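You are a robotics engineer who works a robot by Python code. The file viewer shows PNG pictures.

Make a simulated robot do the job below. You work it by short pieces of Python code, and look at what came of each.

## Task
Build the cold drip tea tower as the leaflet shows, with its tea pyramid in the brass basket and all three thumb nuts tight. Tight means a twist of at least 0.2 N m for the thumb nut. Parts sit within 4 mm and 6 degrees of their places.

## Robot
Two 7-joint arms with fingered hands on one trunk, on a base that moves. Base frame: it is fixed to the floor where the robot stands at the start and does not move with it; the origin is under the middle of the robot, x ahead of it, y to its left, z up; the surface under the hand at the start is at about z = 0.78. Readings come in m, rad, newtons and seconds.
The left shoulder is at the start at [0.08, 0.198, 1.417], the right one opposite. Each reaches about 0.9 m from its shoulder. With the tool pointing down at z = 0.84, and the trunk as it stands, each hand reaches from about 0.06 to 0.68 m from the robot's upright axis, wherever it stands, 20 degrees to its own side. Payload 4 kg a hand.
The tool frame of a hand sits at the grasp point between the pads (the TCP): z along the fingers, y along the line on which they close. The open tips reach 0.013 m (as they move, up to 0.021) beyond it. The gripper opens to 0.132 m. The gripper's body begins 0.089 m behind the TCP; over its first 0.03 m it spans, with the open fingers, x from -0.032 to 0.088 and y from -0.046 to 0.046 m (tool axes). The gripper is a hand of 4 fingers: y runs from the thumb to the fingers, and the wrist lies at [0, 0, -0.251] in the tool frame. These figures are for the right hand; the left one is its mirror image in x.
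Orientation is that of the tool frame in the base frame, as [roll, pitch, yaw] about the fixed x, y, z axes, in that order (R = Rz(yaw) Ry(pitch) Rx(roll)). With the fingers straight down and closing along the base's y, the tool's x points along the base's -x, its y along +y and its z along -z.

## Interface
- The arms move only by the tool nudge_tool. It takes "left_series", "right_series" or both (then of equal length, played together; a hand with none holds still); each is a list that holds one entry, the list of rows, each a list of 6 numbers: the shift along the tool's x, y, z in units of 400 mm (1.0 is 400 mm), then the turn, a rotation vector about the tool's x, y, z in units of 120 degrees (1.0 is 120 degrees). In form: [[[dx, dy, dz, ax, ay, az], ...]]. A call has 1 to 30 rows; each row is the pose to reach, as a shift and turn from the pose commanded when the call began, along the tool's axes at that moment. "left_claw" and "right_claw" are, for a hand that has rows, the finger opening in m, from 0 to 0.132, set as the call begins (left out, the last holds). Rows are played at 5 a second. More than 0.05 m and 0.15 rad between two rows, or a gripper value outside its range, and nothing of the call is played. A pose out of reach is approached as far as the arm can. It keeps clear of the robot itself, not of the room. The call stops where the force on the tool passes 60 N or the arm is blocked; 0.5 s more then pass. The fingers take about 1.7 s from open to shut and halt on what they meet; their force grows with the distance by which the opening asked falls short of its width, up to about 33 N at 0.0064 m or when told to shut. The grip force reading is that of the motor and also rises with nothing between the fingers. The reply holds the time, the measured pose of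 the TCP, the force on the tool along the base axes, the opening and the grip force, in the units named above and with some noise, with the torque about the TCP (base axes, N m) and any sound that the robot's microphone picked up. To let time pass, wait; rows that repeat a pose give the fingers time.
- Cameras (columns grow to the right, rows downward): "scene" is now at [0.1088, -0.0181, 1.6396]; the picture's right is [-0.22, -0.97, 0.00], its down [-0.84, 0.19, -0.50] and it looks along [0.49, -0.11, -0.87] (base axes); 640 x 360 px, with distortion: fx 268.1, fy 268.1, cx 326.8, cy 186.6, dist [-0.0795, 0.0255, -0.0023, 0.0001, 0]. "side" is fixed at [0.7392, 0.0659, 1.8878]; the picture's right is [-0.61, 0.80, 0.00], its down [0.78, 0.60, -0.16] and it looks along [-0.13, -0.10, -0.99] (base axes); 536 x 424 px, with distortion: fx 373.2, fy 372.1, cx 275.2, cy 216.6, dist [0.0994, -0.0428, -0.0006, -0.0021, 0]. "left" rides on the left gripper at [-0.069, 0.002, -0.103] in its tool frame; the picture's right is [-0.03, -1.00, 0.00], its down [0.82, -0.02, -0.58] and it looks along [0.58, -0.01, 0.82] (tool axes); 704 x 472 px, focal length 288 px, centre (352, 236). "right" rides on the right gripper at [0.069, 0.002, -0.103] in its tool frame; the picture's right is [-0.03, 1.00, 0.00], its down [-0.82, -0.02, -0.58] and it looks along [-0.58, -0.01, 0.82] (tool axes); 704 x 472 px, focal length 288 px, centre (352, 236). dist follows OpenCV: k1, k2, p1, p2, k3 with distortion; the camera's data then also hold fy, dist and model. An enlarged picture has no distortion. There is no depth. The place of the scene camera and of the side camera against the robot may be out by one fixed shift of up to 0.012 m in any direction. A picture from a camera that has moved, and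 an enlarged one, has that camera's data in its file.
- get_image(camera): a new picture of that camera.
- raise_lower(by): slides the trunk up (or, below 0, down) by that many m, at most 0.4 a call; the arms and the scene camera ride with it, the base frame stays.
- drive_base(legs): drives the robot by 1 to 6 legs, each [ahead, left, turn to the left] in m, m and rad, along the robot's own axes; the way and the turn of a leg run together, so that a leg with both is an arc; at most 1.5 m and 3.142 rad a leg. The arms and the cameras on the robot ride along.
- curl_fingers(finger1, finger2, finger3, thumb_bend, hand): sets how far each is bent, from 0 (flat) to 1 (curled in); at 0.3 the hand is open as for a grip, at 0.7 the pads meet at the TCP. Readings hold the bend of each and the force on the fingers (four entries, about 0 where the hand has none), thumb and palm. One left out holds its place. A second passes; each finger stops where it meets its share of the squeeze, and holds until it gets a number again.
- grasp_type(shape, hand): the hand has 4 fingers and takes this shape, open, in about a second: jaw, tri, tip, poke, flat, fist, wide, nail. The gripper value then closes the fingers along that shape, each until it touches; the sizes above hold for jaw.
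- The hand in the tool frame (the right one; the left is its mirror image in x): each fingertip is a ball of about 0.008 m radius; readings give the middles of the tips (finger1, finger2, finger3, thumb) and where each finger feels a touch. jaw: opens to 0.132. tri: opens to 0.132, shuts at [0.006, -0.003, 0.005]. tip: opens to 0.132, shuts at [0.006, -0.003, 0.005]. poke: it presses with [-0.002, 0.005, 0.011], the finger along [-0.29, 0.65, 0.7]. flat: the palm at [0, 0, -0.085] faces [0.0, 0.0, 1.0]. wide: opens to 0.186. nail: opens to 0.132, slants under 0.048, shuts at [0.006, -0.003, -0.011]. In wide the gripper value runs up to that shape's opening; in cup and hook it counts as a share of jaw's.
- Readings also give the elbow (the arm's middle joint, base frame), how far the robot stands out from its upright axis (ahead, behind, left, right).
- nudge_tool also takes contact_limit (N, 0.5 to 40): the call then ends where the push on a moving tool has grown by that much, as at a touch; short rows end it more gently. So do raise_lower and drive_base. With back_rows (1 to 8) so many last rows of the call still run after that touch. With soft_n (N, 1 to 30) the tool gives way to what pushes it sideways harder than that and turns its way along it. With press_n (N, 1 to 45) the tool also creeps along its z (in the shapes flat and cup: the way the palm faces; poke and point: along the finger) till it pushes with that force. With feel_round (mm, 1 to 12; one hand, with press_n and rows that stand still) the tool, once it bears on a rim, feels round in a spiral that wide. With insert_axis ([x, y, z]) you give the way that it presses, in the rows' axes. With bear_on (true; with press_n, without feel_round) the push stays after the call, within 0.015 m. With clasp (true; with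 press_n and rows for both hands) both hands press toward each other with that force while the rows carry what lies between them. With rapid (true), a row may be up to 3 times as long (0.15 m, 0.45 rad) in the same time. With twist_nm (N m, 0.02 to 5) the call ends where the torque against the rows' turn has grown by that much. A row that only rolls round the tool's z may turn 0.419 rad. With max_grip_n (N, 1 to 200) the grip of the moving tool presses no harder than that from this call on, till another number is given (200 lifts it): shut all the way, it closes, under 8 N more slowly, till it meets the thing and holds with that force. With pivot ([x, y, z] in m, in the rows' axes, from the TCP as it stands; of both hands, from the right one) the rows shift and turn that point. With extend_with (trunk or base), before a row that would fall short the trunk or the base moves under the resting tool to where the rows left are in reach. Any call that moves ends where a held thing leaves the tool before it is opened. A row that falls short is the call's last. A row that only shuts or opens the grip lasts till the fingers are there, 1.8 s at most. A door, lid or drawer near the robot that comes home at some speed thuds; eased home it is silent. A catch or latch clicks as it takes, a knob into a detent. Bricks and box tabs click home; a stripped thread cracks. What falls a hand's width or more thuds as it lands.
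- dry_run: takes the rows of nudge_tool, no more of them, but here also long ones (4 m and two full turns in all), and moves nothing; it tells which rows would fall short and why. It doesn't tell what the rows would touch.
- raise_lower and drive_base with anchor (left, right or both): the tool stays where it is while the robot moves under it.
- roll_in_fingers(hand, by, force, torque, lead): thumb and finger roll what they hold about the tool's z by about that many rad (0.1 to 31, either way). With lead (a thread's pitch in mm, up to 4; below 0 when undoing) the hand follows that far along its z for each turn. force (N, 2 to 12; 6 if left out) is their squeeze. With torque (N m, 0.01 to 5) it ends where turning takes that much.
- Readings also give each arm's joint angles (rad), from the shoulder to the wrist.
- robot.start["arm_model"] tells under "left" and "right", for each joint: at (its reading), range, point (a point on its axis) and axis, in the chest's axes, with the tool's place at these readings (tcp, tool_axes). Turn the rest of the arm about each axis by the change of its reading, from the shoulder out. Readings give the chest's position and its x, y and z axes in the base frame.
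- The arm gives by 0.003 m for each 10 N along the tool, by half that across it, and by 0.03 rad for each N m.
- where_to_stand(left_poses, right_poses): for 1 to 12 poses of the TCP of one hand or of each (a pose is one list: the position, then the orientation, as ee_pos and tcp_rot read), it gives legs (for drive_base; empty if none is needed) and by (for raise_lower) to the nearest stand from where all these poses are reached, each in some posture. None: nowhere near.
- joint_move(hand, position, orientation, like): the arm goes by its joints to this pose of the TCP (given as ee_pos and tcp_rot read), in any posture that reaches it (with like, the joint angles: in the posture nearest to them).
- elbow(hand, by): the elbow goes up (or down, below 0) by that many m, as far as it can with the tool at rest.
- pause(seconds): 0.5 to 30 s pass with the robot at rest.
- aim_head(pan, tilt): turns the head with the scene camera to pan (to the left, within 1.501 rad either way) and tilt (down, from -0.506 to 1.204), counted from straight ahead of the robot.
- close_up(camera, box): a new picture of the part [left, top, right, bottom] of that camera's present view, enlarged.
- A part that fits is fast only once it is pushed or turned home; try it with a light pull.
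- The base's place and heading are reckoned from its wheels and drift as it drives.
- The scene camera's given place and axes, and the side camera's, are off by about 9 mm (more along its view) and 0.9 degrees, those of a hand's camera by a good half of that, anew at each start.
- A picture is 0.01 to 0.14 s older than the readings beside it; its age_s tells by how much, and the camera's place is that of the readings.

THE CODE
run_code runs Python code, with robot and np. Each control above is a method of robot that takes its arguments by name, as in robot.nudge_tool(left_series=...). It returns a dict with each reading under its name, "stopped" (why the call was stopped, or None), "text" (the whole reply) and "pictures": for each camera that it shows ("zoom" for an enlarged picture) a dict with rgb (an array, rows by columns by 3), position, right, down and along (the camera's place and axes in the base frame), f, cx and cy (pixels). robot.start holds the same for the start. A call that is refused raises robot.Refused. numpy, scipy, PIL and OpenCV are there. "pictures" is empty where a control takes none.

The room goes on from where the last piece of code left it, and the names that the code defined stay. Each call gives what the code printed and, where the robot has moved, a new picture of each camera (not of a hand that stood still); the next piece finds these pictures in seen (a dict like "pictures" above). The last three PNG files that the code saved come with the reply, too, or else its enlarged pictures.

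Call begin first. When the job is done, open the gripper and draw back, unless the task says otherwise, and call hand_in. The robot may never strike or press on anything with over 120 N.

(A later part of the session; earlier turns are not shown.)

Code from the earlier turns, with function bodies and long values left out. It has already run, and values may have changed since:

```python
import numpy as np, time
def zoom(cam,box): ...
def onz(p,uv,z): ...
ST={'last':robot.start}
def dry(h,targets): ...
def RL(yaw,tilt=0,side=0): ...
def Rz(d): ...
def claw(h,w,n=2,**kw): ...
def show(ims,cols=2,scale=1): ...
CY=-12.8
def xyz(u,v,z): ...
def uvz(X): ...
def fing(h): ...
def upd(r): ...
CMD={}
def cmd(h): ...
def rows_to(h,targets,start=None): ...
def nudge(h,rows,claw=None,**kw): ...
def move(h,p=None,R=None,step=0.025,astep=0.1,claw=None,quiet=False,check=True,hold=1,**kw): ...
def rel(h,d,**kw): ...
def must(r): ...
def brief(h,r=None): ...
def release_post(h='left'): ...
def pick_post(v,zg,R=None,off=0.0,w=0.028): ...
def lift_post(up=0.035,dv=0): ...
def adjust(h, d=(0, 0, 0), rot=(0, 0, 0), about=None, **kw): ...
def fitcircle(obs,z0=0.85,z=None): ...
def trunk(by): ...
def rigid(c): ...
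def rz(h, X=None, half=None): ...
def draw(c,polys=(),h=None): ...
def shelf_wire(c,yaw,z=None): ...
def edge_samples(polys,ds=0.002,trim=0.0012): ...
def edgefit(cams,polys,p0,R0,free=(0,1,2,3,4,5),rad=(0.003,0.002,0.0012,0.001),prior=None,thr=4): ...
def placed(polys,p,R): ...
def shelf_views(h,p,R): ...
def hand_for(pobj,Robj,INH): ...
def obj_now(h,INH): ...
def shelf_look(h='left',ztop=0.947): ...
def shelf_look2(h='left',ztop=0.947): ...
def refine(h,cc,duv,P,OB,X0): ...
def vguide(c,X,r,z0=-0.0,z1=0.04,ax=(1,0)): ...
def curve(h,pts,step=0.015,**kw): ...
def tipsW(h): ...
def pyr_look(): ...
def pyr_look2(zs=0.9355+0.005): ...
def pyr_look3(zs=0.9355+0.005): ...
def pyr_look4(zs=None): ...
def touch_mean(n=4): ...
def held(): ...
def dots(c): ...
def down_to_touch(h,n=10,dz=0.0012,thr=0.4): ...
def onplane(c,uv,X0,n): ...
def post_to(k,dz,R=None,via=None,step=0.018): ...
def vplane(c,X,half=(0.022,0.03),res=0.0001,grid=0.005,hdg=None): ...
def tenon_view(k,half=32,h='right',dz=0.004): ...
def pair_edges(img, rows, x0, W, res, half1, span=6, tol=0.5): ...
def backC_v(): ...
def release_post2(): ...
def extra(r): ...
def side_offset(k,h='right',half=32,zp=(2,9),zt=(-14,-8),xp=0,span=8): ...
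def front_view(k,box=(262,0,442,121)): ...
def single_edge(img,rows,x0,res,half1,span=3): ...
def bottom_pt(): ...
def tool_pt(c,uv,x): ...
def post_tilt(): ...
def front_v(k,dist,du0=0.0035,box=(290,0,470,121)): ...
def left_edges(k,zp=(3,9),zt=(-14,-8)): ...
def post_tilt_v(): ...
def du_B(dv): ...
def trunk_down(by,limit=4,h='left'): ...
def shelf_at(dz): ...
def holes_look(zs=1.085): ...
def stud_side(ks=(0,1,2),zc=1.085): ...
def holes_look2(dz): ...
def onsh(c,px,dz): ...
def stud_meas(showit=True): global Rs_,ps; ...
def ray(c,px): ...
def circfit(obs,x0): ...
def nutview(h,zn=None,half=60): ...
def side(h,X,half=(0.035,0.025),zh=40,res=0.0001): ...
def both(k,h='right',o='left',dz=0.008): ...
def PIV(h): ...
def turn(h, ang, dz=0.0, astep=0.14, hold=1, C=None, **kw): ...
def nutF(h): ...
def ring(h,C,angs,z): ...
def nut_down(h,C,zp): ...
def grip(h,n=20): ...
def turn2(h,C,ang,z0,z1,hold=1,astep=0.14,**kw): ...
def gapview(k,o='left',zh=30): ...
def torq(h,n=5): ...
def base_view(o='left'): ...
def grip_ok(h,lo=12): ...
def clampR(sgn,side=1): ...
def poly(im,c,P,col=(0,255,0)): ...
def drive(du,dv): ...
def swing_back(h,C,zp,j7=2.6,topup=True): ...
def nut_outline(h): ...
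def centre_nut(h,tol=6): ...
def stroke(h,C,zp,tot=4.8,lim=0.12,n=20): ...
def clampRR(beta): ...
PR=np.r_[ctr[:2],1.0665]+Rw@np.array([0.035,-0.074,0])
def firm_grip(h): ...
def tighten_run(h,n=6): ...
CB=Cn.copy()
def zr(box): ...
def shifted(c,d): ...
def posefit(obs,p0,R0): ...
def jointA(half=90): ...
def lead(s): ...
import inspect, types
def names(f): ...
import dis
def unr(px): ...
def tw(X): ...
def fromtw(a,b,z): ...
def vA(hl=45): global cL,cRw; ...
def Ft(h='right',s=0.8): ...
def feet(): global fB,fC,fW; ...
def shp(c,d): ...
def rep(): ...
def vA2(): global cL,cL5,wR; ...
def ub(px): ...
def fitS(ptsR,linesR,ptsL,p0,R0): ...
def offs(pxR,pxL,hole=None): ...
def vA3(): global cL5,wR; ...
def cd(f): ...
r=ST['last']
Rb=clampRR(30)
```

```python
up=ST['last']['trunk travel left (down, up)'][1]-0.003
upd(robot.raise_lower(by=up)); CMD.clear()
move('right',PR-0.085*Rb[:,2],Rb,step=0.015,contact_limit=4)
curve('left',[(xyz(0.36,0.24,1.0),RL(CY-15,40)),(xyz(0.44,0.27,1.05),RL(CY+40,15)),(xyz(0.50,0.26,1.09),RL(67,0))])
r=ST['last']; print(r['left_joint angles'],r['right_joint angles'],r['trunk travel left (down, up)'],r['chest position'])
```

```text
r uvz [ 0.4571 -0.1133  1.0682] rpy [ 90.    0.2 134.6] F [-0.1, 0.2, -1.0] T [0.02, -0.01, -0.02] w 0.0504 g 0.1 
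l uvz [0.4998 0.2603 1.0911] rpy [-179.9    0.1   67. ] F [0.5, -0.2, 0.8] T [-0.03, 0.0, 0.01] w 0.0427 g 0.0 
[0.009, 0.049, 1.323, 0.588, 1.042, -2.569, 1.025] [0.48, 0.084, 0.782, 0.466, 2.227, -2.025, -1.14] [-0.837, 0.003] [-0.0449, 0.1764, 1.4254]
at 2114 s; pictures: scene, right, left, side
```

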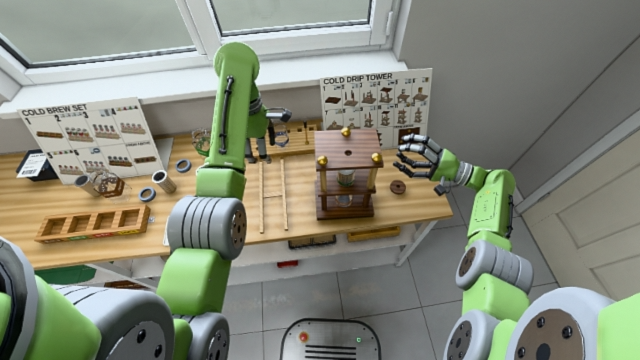

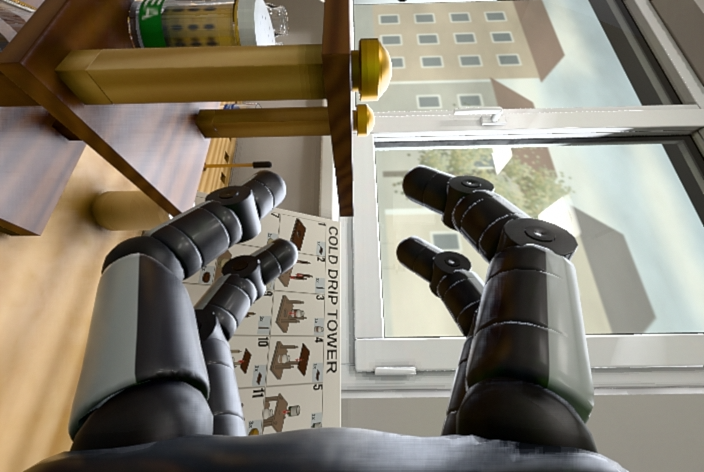

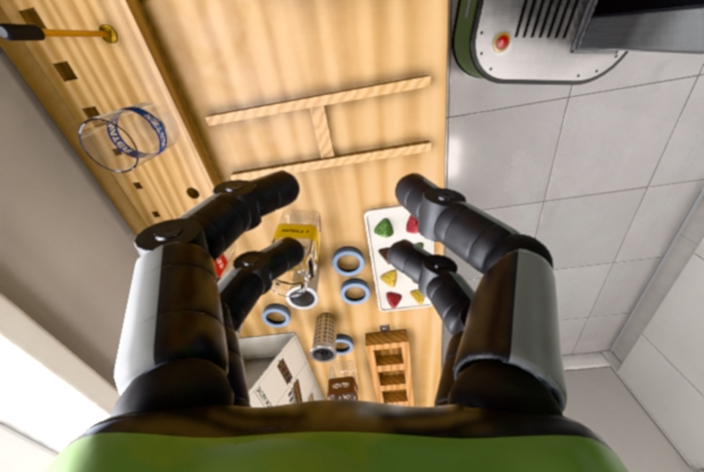

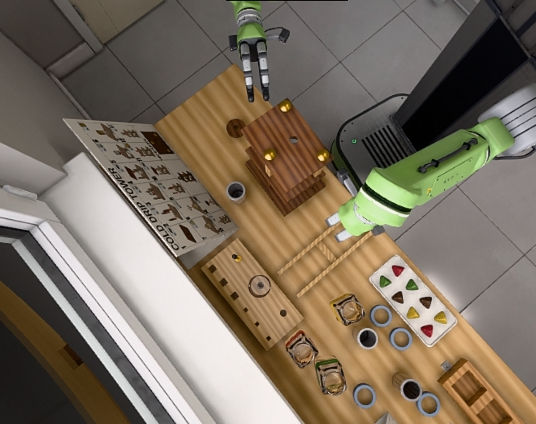

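```python
Rl=RL(75,0)
Pn=np.r_[CB[:2],1.115]-Rl@PIV('left')
print(uvz(Pn))
p,R=cmd('left')
move('left',np.r_[p[:2],1.121],Rl,step=0.012)
W=[(Pn,Rl)]+[(np.r_[CB[:2],1.0825]-Rz(-np.degrees(a))@Rl@PIV('left'),Rz(-np.degrees(a))@Rl) for a in np.arange(0,3.7,0.4)]
print(dry('left',W))
move('left',Pn,Rl,step=0.012,contact_limit=3)
r=ST['last']; print(r['left_joint angles'],r['trunk travel left (down, up)']); brief('right')
c,im=nutview('left',1.086,90); show([im],cols=1)
```

```text
[0.4469 0.1273 1.12  ]
l uvz [0.5011 0.2595 1.1202] rpy [-179.9    0.    75. ] F [0.6, 0.4, -0.5] T [0.01, -0.02, 0.01] w 0.0427 g 0.1 
left hand would fall short: row 10, 11 (row 10: joint 4, 7 at its end (1 is at the shoulder); short by 0.003 m and 1.326 rad; another posture of the arm reaches the last pose; with extend_with the robot looks for a place from which the rows are in reach)
l uvz [0.4467 0.1274 1.12  ] rpy [-179.8    0.    74.9] F [-0.6, 0.3, 0.5] T [0.02, 0.02, 0.0] w 0.0427 g 0.1 
[-0.295, 0.012, 1.564, 0.367, 1.012, -2.532, 1.438] [-0.837, 0.003]
r uvz [ 0.4572 -0.1144  1.0675] rpy [ 90.1   0.1 134.5] F [0.2, 1.0, 0.2] T [0.05, -0.02, -0.02] w 0.0504 g 0.2
at 2121 s; pictures: scene, left, side, m286.png
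```

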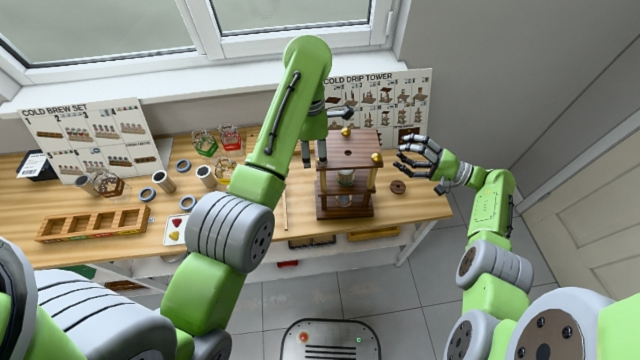

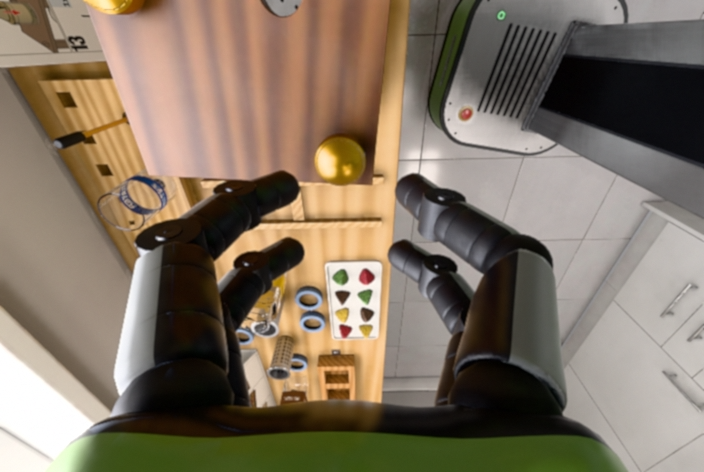

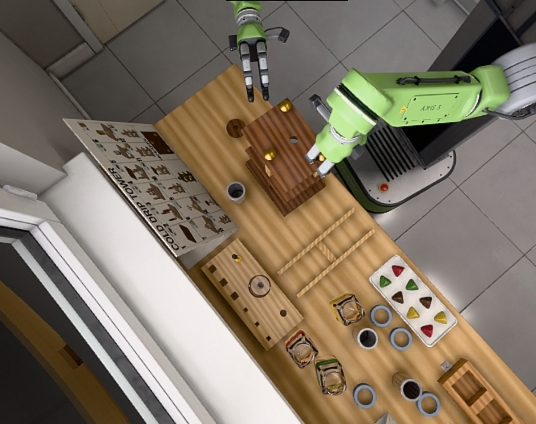

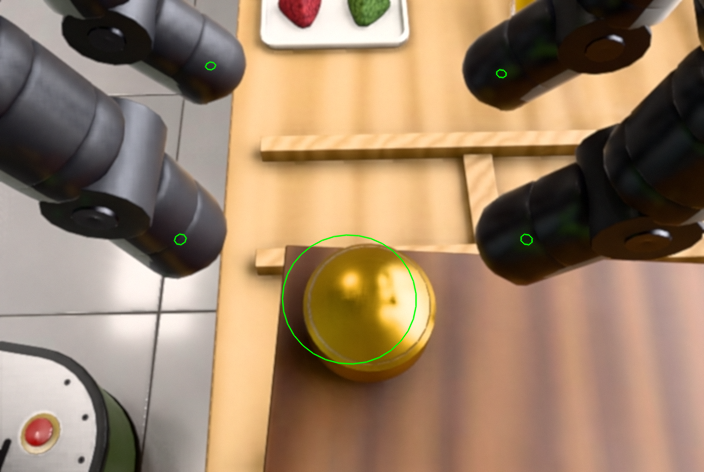

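```python
claw('right',0.04)
move('right',PR+np.array([0,0,0.0005]),Rb,step=0.008,contact_limit=2)
claw('right',0.026)
c=rz('right',PR,150); show([np.rot90(c['rgb'],-1).copy()],cols=1)
brief('right'); fing('right'); brief('left')
```

```text
r uvz [ 0.5033 -0.0436  1.067 ] rpy [ 90.1   0.1 134.5] F [-0.7, 0.6, 0.1] T [0.01, 0.0, -0.01] w 0.0386 g 0.2 
r uvz [ 0.5033 -0.0438  1.0672] rpy [ 90.1   0.1 134.5] F [0.2, 0.6, 0.7] T [-0.01, -0.01, -0.01] w 0.0256 g 0.1 
   w 0.0256 g 0.1 ff [0.0, 0.1, 0.0, 0.0, 0.0, 0.0] tips [[0.0177, 0.0206, 0.0055], [-0.0176, 0.0202, 0.0056], [-0.0186, -0.02, 0.0062], [0.0191, -0.0208, 0.0048]] []
l uvz [0.447  0.1275 1.1204] rpy [-179.8    0.    74.9] F [-0.3, 0.3, 0.0] T [-0.01, -0.02, -0.03] w 0.0427 g 0.1
at 2128 s; pictures: scene, right, side, m287.png
```

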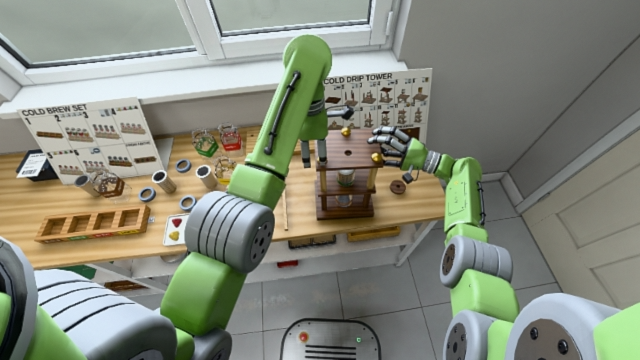

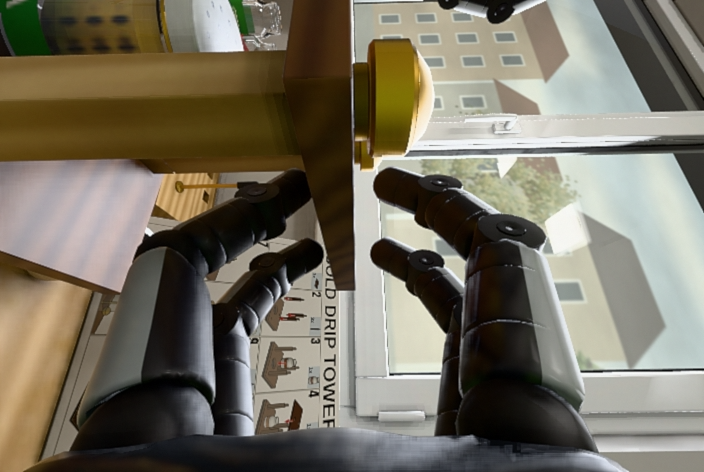

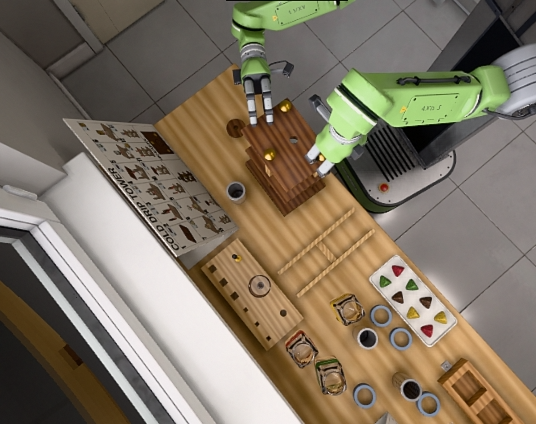

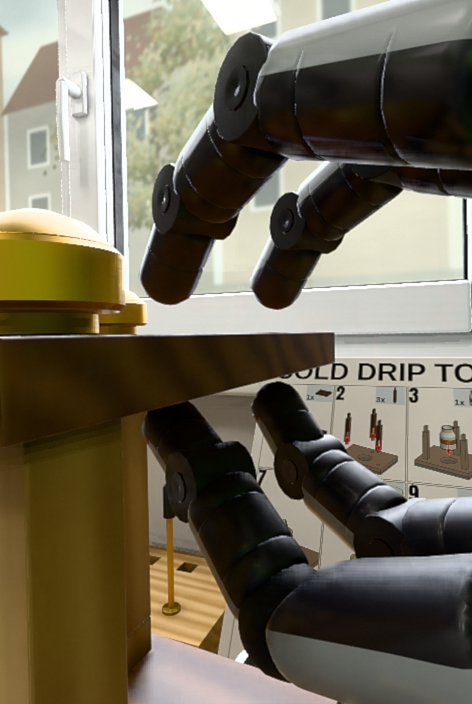

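```python
adjust('right',(0,0,-2.5))
claw('right',0.0,n=6,max_grip_n=8)
Ft();fing('right')
claw('right',0.0,n=4,max_grip_n=26)
Ft();fing('right')
c,im=nutview('left',1.086,90); 
X=onz(c,(370,305),1.086)
show([im],cols=1)
```

```text
r uvz [ 0.5045 -0.0431  1.0649] rpy [ 90.1   0.1 134.5] F [0.9, -0.5, 0.1] T [-0.01, -0.02, 0.0] w 0.0264 g 0.0 
  F tower [ 0.1 -1.1  0.2] T [-0.    0.04  0.01] tcp [  35.4  -76.4 1065.1]
   w 0.0047 g 7.9 ff [7.0, 5.3, 6.5, 0.1, 5.5, 0.0] tips [[0.018, 0.0086, 0.004], [-0.0182, 0.0088, 0.0033], [-0.0176, -0.0064, 0.0043], [0.0189, -0.0071, 0.0039]] [('right_touch', [[0.0186, 0.0069, 0.0053], [-0.018, 0.0073, 0.0038], [-0.0185, -0.0051, 0.0034], [0.0193, -0.0052, 0.0038]])]
  F tower [ 0.3 -0.7 -0.1] T [ 0.07  0.01 -0.03] tcp [  35.5  -76.2 1065. ]
   w 0.0046 g 25.8 ff [23.1, 20.9, 22.5, 0.0, 22.6, 0.0] tips [[0.0182, 0.0085, 0.0048], [-0.0182, 0.0088, 0.0033], [-0.0179, -0.0053, 0.0035], [0.019, -0.0064, 0.0042]] [('right_touch', [[0.0179, 0.007, 0.0083], [-0.0193, 0.0074, 0.0064], [-0.0191, -0.005, 0.0079], [0.0202, -0.0045, 0.0041]])]
at 2134 s; pictures: scene, right, side, m288.png
```

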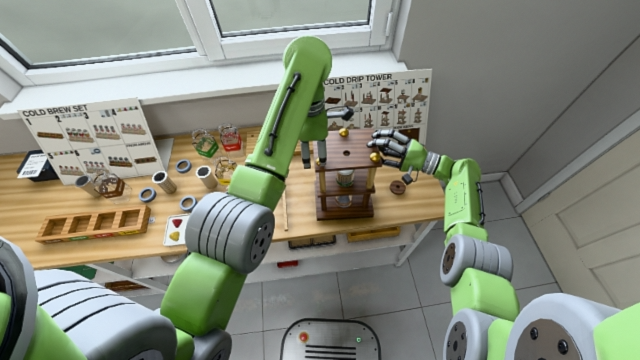

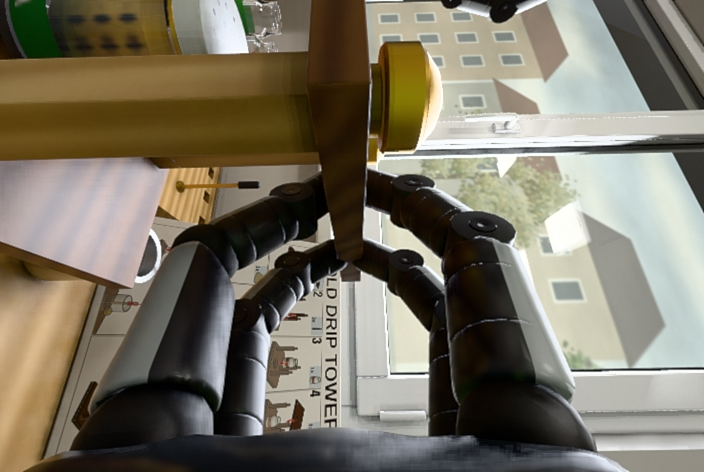

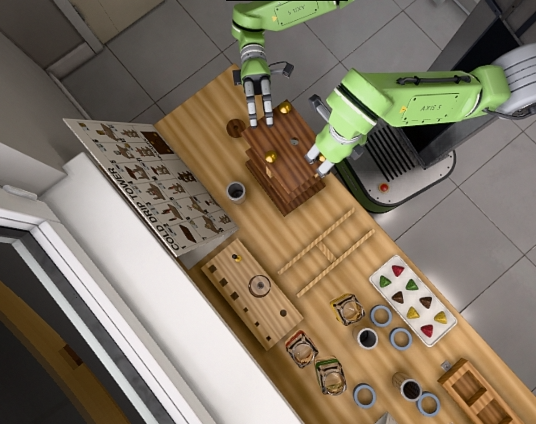

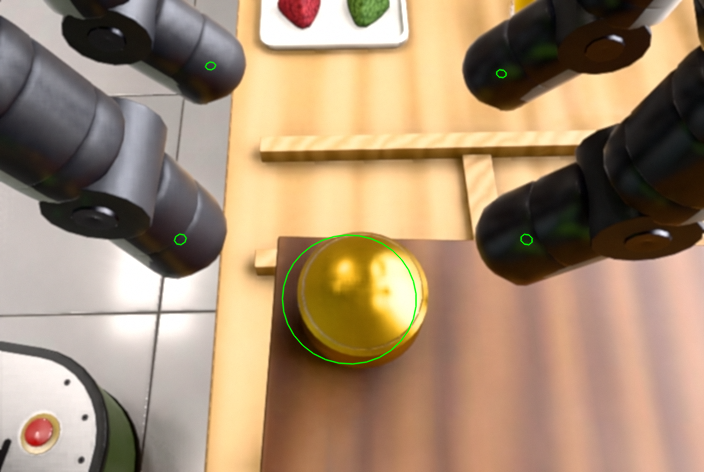

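```python
c=rz('right',PR+np.array([0,0,0]),75)
z=zoom('scene',[355,115,415,175])
z2=zoom('side',[235,90,305,145])
show([np.rot90(c['rgb'],-1).copy(),z['rgb']],cols=2)
show([z2['rgb']],cols=1)
r=ST['last']; print(r['right_bend'],r['right_shape'])
```

```text
[0.7, 0.7, 0.71, 0.7] jaw
at 2134 s; pictures: m289.png, m290.png
```

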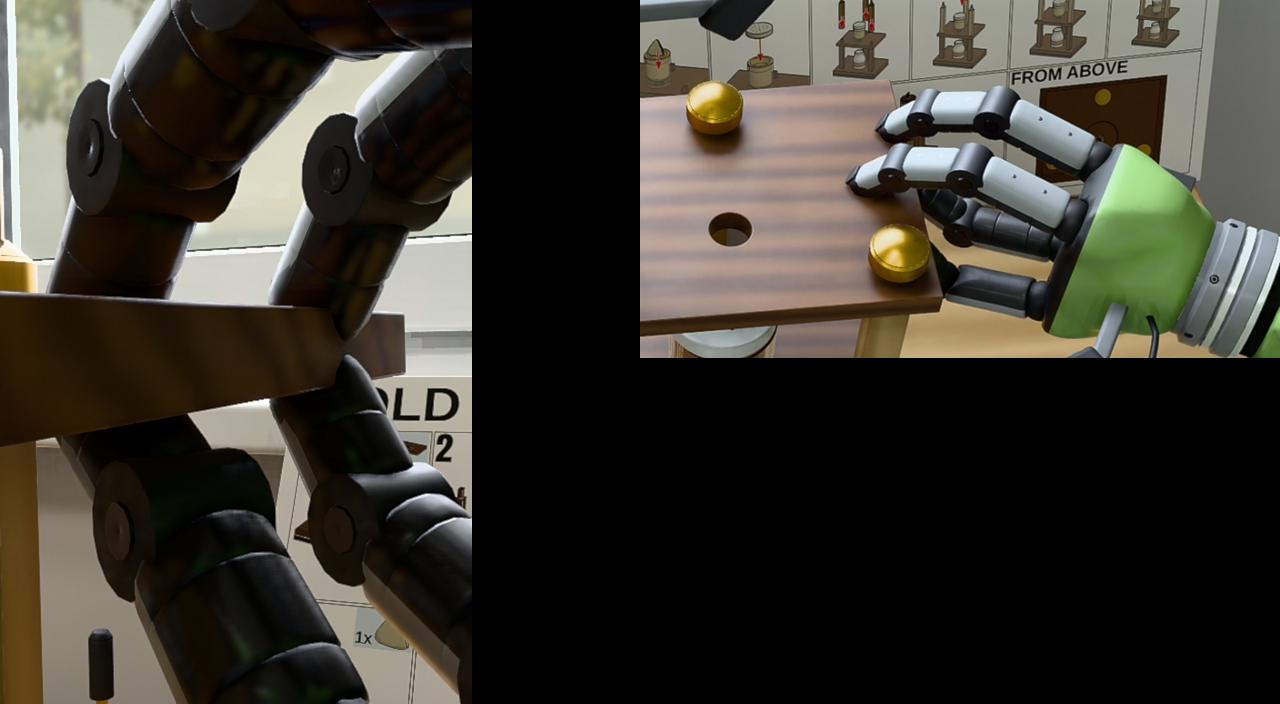

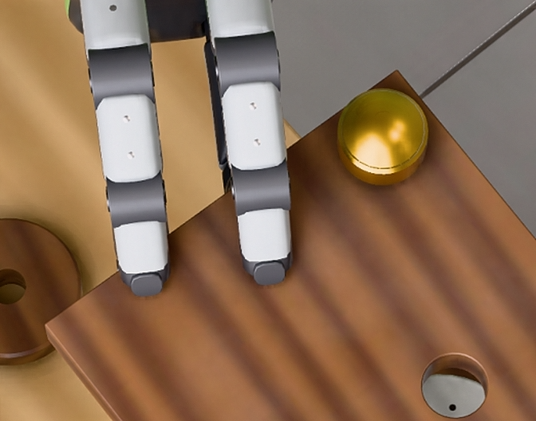

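```python
claw('right',0.0,n=4,max_grip_n=6)
Ft();fing('right')
claw('right',0.014,n=4)
Ft();fing('right')
claw('right',0.028,n=3)
Ft();fing('right')
p,R=cmd('right')
move('right',p+0.009*R[:,2]+np.array([0,0,0.001]),R,step=0.003,contact_limit=2)
c=rz('right',PR,75)
show([np.rot90(c['rgb'],-1).copy()],cols=1)
```

```text
F tower [-0.2 -0.6  0.1] T [ 0.02  0.05 -0.02] tcp [  35.5  -76.3 1065.1]
   w 0.0051 g 5.8 ff [5.2, 4.2, 5.3, 0.1, 4.8, 0.0] tips [[0.0173, 0.0085, 0.0052], [-0.0183, 0.0098, 0.0041], [-0.0179, -0.0066, 0.0045], [0.0194, -0.0079, 0.0044]] [('right_touch', [[0.0179, 0.007, 0.005], [-0.0182, 0.0069, 0.0036], [-0.0183, -0.0054, 0.0043], [0.0187, -0.0048, 0.0041]])]
  F tower [ 0.2  0.3 -0.2] T [-0.03  0.02  0.01] tcp [  35.5  -75.8 1065.1]
   w 0.0132 g 0.0 ff [0.1, 0.0, 0.0, 0.0, 0.1, 0.0] tips [[0.0183, 0.0143, 0.0056], [-0.0177, 0.0143, 0.0043], [-0.0183, -0.015, 0.0048], [0.0187, -0.0152, 0.0053]] []
  F tower [ 0.1  0.2 -0.1] T [ 0.02 -0.02  0.  ] tcp [  35.5  -75.8 1065.1]
   w 0.027 g 0.1 ff [0.0, 0.0, 0.0, 0.0, 0.0, 0.1] tips [[0.0177, 0.0221, 0.0048], [-0.0177, 0.0226, 0.0055], [-0.0184, -0.0218, 0.0045], [0.02, -0.0215, 0.0047]] []
r uvz [ 0.5088 -0.0353  1.0662] rpy [ 89.9   0.1 134.5] F [-0.5, -0.3, 0.1] T [0.0, -0.01, 0.0] w 0.027 g 0.1
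at 2141 s; pictures: scene, right, side, m291.png
```

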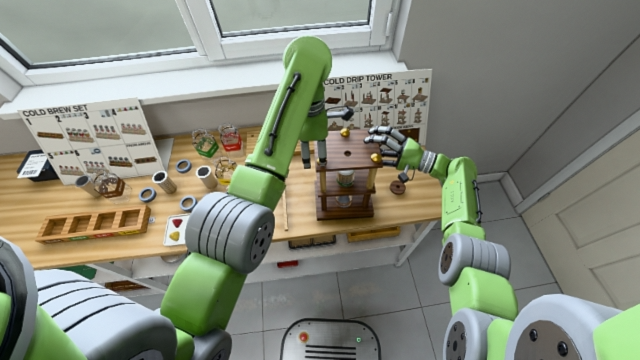

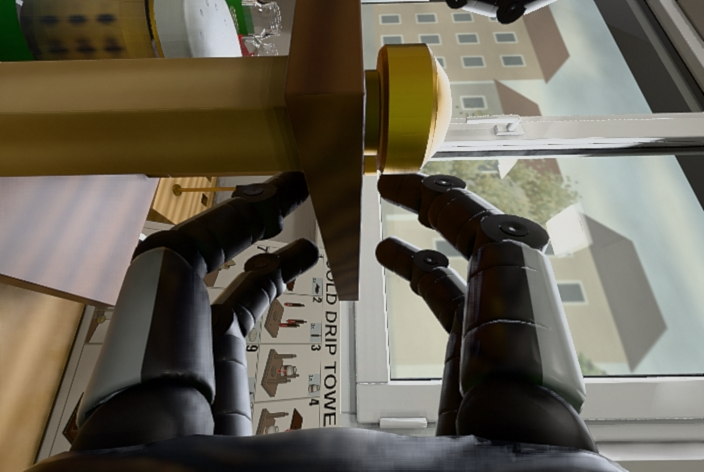

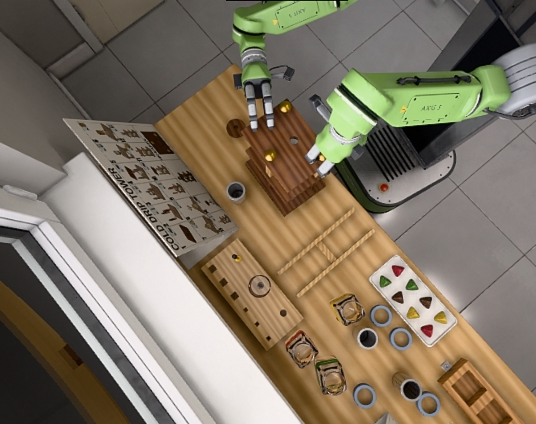

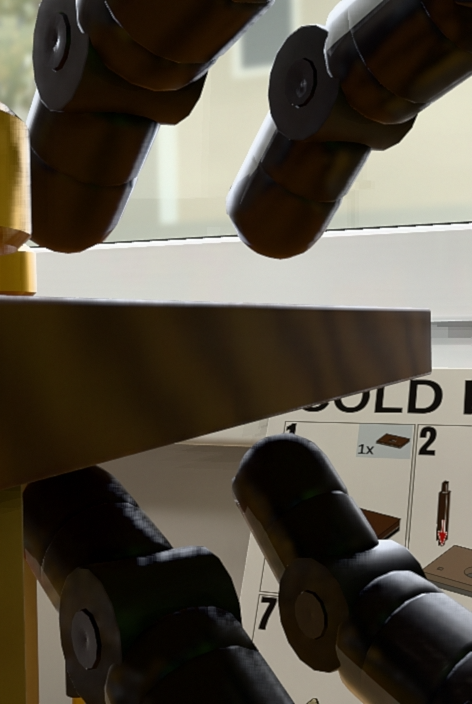

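```python
claw('right',0.0,n=6,max_grip_n=8)
Ft();fing('right')
c=rz('right',PR,75)
c2,im=nutview('left',1.086,90)
show([np.rot90(c['rgb'],-1).copy(),im],cols=2)
```

```text
F tower [-0.4 -0.8  0.6] T [ 0.03 -0.02  0.05] tcp [  39.   -68.4 1066.4]
   w 0.0028 g 8.0 ff [8.4, 6.4, 5.4, 0.1, 8.8, 0.1] tips [[0.0178, 0.0097, 0.0049], [-0.0176, 0.0088, 0.0049], [-0.0178, -0.0083, 0.0045], [0.0191, -0.0079, 0.0052]] [('right_touch', [[0.0172, 0.0071, 0.0057], [-0.0183, 0.0065, 0.0052], [-0.0185, -0.006, 0.0032], [0.0196, -0.0059, 0.0046]])]
at 2144 s; pictures: scene, right, side, m292.png
```

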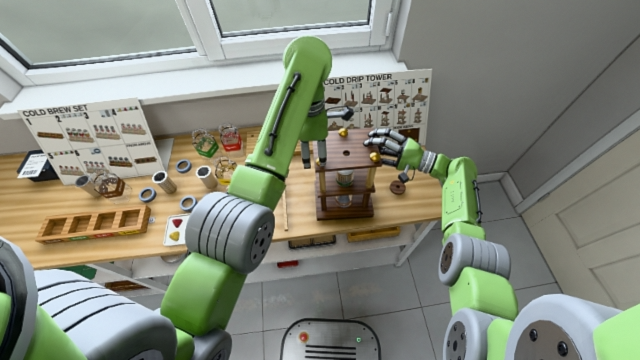

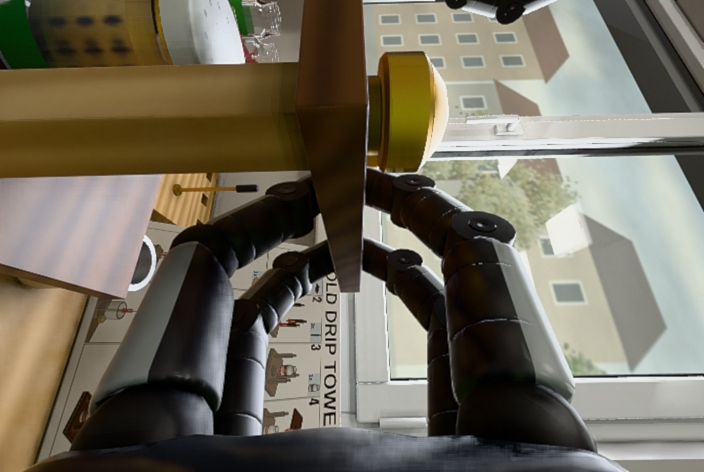

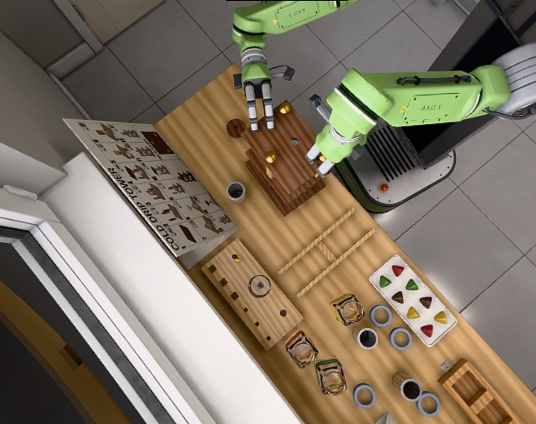

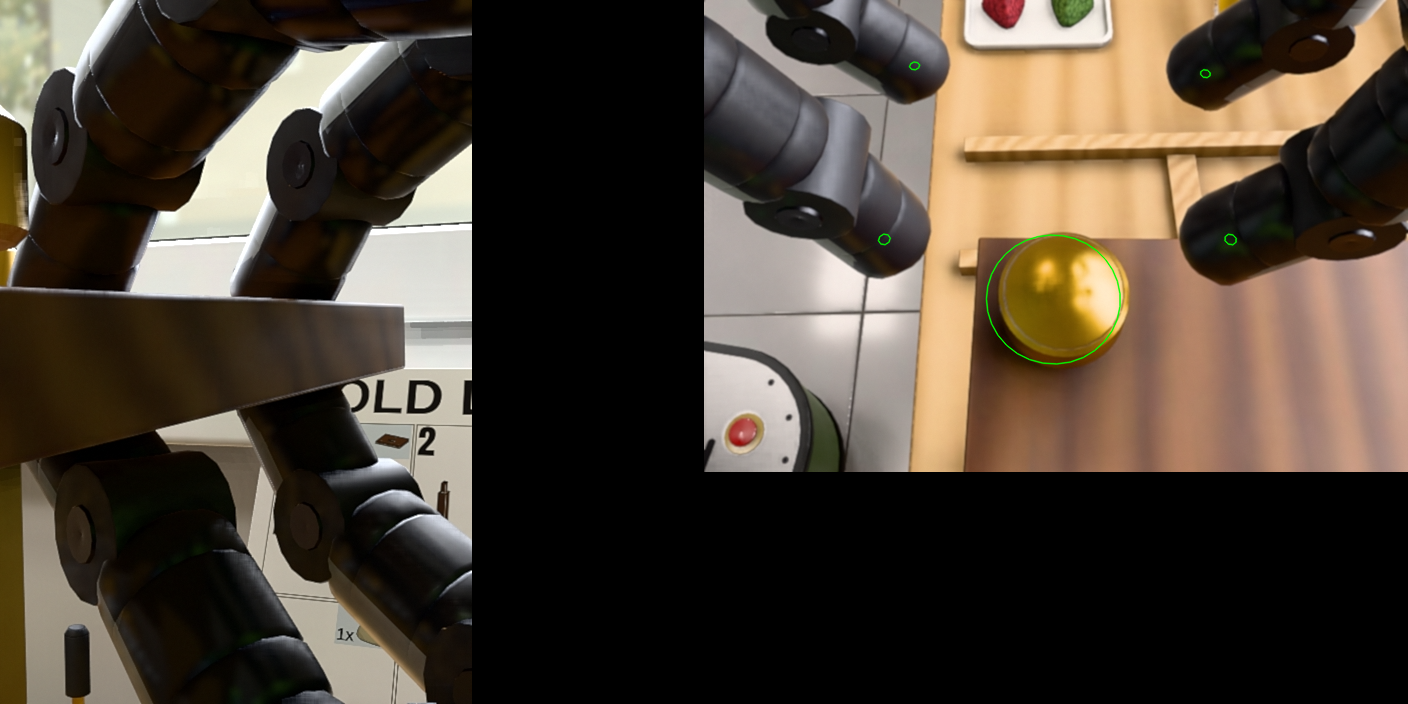

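```python
claw('right',0.0,n=4,max_grip_n=18)
Ft();fing('right')
c2,im=nutview('left',1.086,90)
CB2=onz(c2,(360,297),1.086); print(tw(CB2))
move('left',np.r_[CB2[:2],1.0865]-Rl@PIV('left'),Rl,step=0.004,contact_limit=2.5)
fing('left')
x,y,w,im=nut_outline('left'); print(x,y,w); show([im],cols=1); brief('right')
```

```text
F tower [-0.3 -1.   0.7] T [ 0.02 -0.04  0.01] tcp [  39.   -68.4 1066.4]
   w 0.0025 g 17.9 ff [17.4, 14.8, 13.7, 0.0, 17.7, 0.1] tips [[0.018, 0.0096, 0.0053], [-0.018, 0.0088, 0.004], [-0.0178, -0.0068, 0.0038], [0.0191, -0.0079, 0.0052]] [('right_touch', [[0.0179, 0.0068, 0.0046], [-0.0184, 0.007, 0.0062], [-0.018, -0.0058, 0.0065], [0.0189, -0.0039, 0.0053]])]
[ -28.5124   73.2301 1086.    ]
l uvz [0.4491 0.1273 1.0904] rpy [-179.8    0.    74.9] F [-0.5, -0.4, -0.4] T [0.0, 0.0, -0.02] w 0.0427 g 0.1 
   w 0.0427 g 0.1 ff [0.1, 0.0, 0.0, 0.1, 0.0, 0.0] tips [[-0.0181, 0.03, 0.005], [0.0184, 0.0294, 0.0061], [0.0182, -0.0287, 0.0053], [-0.0195, -0.0293, 0.0053]] []
355.0 148 208
r uvz [ 0.5085 -0.0359  1.0663] rpy [ 89.9   0.1 134.5] F [-0.7, -0.3, 0.3] T [-0.03, -0.03, -0.01] w 0.0028 g 17.8
at 2148 s; pictures: scene, left, side, m293.png
```

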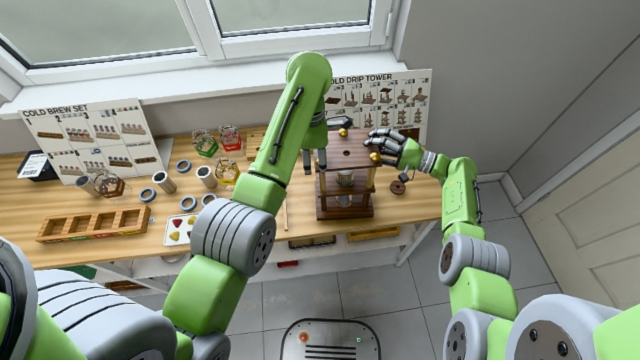

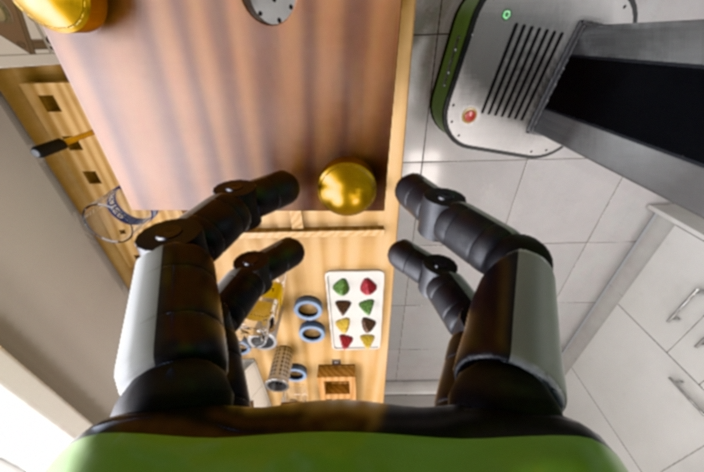

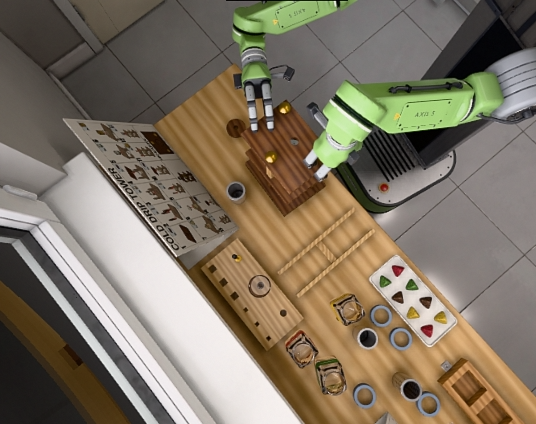

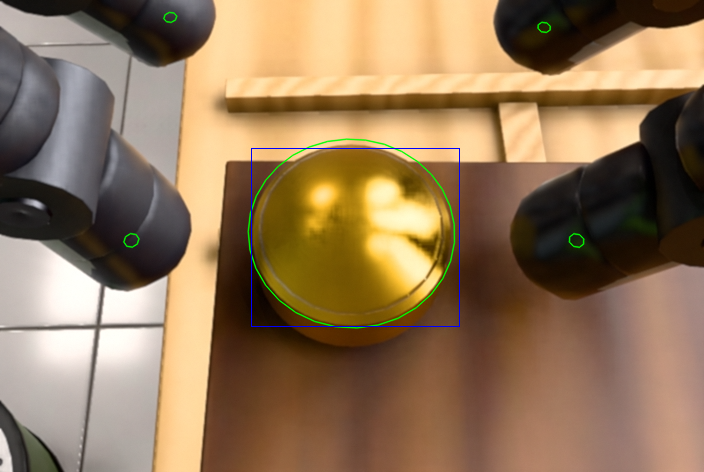

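```python
down_to_touch('left',9,0.001)
rel('left',[0,0,0.001],step=0.002,check=False)
ok,im=centre_nut('left'); print(ok); brief('left'); fing('left'); brief('right'); show([im],cols=1)
```

```text
touch at [0.4487 0.1278 1.0864] cmd [0.4485 0.1273 1.0852] [2.3, 0.0, 0.0, 0.1, 0.0, 0.0] [[-0.0194, 0.0297, 0.0133], None, None, None]
l uvz [0.4498 0.129  1.0858] rpy [-179.9    0.    74.9] F [-0.3, 0.0, -0.1] T [0.0, -0.02, -0.03] w 0.043 g 0.0 
   outline 347.0 134 214
   outline 357.0 145 210
True
l uvz [0.4469 0.1299 1.0875] rpy [-179.9    0.    74.9] F [-0.2, -0.3, 0.7] T [-0.01, 0.03, 0.0] w 0.0428 g 0.2 
   w 0.0428 g 0.2 ff [0.1, 0.0, 0.0, 0.1, 0.1, 0.0] tips [[-0.0181, 0.03, 0.005], [0.0184, 0.0294, 0.0061], [0.0182, -0.0287, 0.0053], [-0.0195, -0.0293, 0.0053]] []
r uvz [ 0.5091 -0.0351  1.0662] rpy [ 89.9   0.1 134.4] F [-0.1, -0.2, 1.8] T [0.01, -0.04, -0.04] w 0.0018 g 18.0
at 2152 s; pictures: scene, left, side, m294.png
```

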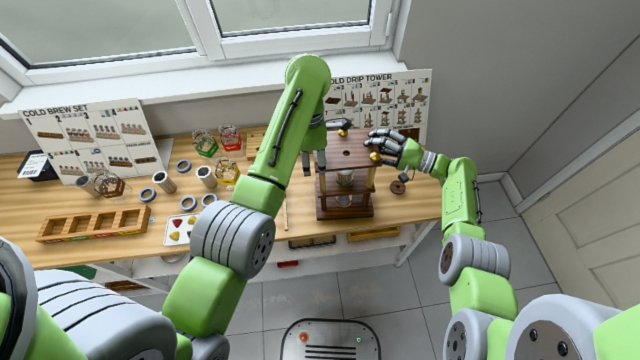

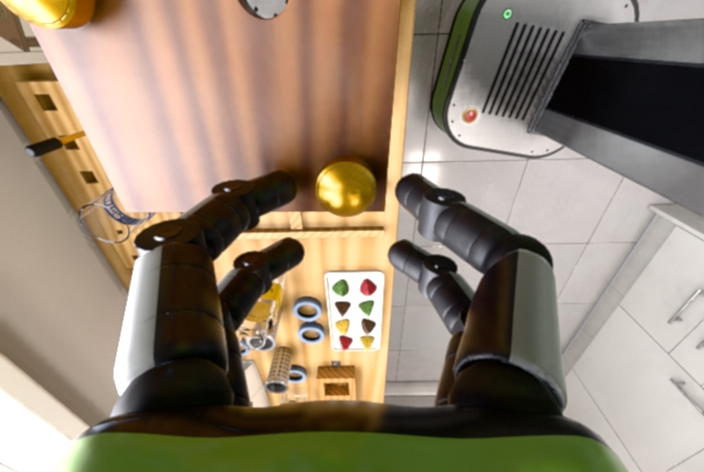

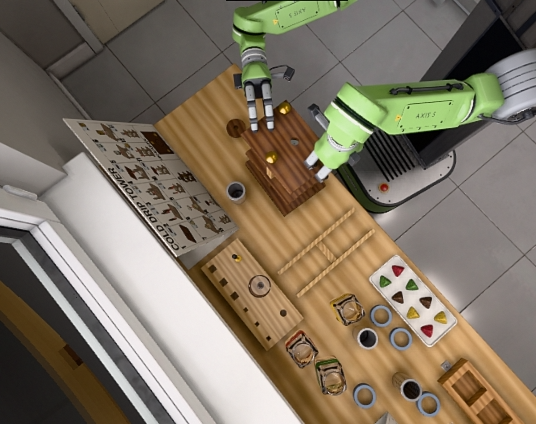

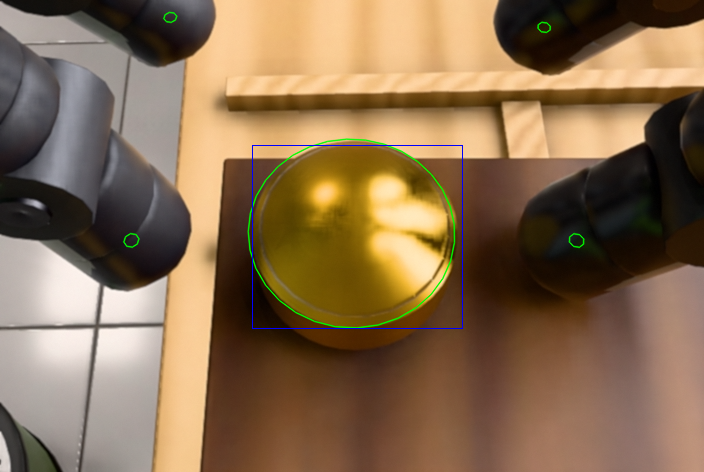

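```python
claw('left',0.0,8,max_grip_n=28)
upd(robot.pause(seconds=0.8)); brief('left'); fing('left')
print('grip ok',grip_ok('left',16))
def safe():
    r=ST['last']; FR=np.linalg.norm(r['right_ft_force']); FL=np.linalg.norm(r['left_ft_force'])
    okk=FR<7 and FL<7 and grip_ok('left',16) and min(r['right_finger forces'][i] for i in (0,1,2,4))>6
    print('   FR %.1f FL %.1f'%(FR,FL),'right tcp',tw(r['right_ee_pos']).round(1),'ffR',r['right_finger forces'],'ok',okk)
    return okk
if safe():
    p,R=cmd('left'); Cn=p+R@PIV('left')
    torq('left',2)
    for i in range(2):
        r=turn2('left',Cn,0.3,Cn[2],Cn[2],astep=0.06,twist_nm=0.15); print(r['stopped'])
        t=torq('left',2)
        if r['stopped'] or not safe(): break
c,im=nutview('left',None,70); show([im],cols=1)
```

```text
l uvz [0.4496 0.1304 1.0861] rpy [179.8  -0.1  75. ] F [-0.3, 0.4, -0.1] T [0.02, 0.0, 0.05] w 0.0147 g 28.1 
   w 0.0147 g 28.1 ff [24.8, 0.0, 0.1, 0.0, 25.0, 0.1] tips [[-0.0176, 0.0184, 0.0039], [0.0173, 0.0037, 0.0052], [0.0177, -0.0045, 0.0037], [-0.0189, -0.0178, 0.0047]] [('left_touch', [[-0.0185, 0.0139, 0.0043], None, None, [-0.0188, -0.0119, 0.0036]])]
grip ok True
   FR 2.0 FL 0.5 right tcp [  39.8  -67.8 1066.2] ffR [16.5, 16.1, 14.9, 0.0, 16.2, 0.0] ok True
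  twist about nut 0.045 F [-0.1   0.79 -0.31] T [0.025 0.015 0.04 ] ff [24.8, 0.0, 0.0, 0.0, 24.9, 0.0] j7 1.358 pinch [0.4497 0.1122 1.0811]
None
  twist about nut 0.136 F [-1.02  4.46 -0.35] T [0.025 0.015 0.08 ] ff [25.6, 0.1, 0.0, 0.0, 27.7, 0.0] j7 1.094 pinch [0.4501 0.1091 1.0813]
   FR 5.3 FL 5.8 right tcp [  39.6  -68.7 1066. ] ffR [15.9, 16.8, 16.3, 0.0, 16.2, 0.0] ok True
None
  twist about nut 0.171 F [0.32 3.   0.14] T [0.025 0.    0.135] ff [26.5, 0.1, 0.0, 0.0, 27.9, 0.0] j7 0.822 pinch [0.4478 0.1112 1.0816]
   FR 4.5 FL 3.4 right tcp [  38.7  -69.7 1065.9] ffR [16.9, 16.7, 16.5, 0.1, 15.9, 0.1] ok True
at 2162 s; pictures: scene, left, side, m295.png
```

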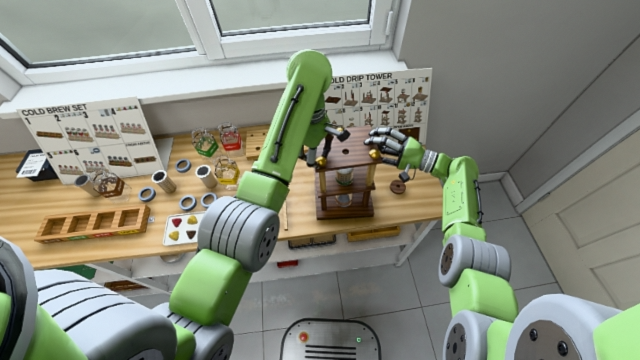

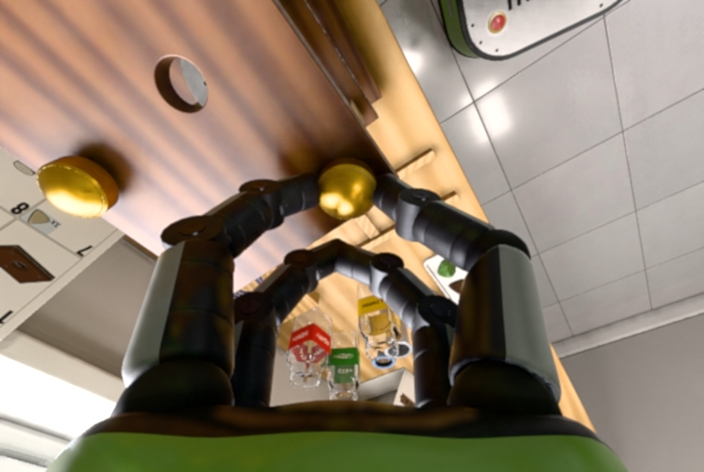

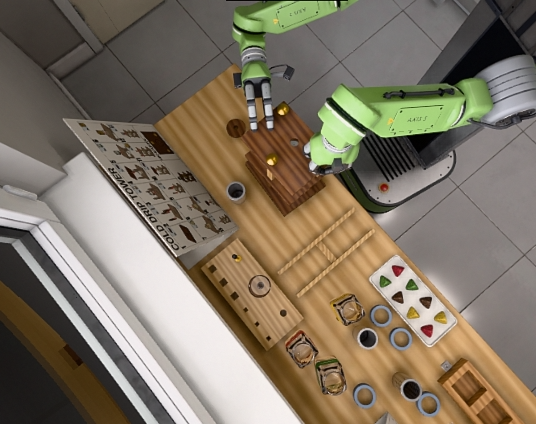

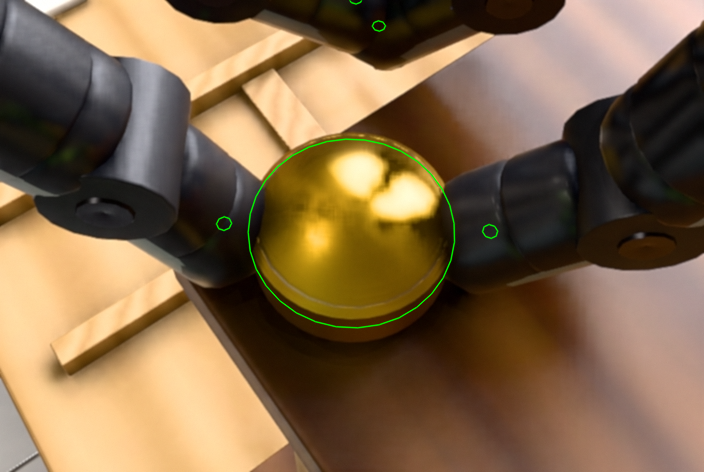

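```python
for i in range(8):
    r=turn2('left',Cn,0.15,Cn[2],Cn[2],astep=0.05,twist_nm=0.15); 
    if r['stopped']: print(r['stopped'])
    t=torq('left',3)
    if r['stopped'] or not safe() or t>0.33: break
fing('left')
c,im=nutview('left',None,70); show([im],cols=1)
```

```text
twist about nut 0.228 F [1.15 2.26 0.02] T [ 0.033 -0.033  0.207] ff [27.3, 0.1, 0.0, 0.1, 27.9, 0.0] j7 0.682 pinch [0.4475 0.1107 1.0816]
   FR 5.2 FL 2.1 right tcp [  38.6  -69.7 1065.8] ffR [16.8, 17.1, 16.8, 0.0, 15.8, 0.1] ok True
  twist about nut 0.275 F [0.95 3.01 0.07] T [ 0.013 -0.063  0.233] ff [27.1, 0.0, 0.0, 0.0, 28.9, 0.0] j7 0.55 pinch [0.4468 0.1111 1.0817]
   FR 6.4 FL 3.3 right tcp [  38.6  -69.9 1065.9] ffR [16.8, 17.1, 16.8, 0.1, 15.8, 0.0] ok True
  twist about nut 0.272 F [1.28 2.83 0.07] T [-0.013 -0.02   0.23 ] ff [27.6, 0.0, 0.0, 0.0, 29.3, 0.0] j7 0.431 pinch [0.4465 0.1096 1.0806]
   FR 5.7 FL 3.6 right tcp [  38.4  -69.6 1065.5] ffR [17.0, 16.5, 16.3, 0.1, 16.1, 0.0] ok True
  twist about nut -0.009 F [ 6.74 -0.71  2.18] T [0.007 0.003 0.023] ff [0.0, 0.0, 0.0, 0.0, 0.1, 0.0] j7 0.293 pinch [0.4481 0.1089 1.0834]
   FR 11.2 FL 10.7 right tcp [  38.9  -69.3 1065.6] ffR [17.7, 19.0, 17.1, 0.1, 15.4, 0.1] ok False
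   w 0.0039 g 28.1 ff [0.0, 0.0, 0.0, 0.0, 0.1, 0.0] tips [[-0.0176, 0.0054, 0.0017], [0.0179, 0.0071, 0.0058], [0.0177, 0.0021, 0.0014], [-0.0181, 0.0027, -0.0028]] []
at 2174 s; pictures: scene, left, side, m296.png
```

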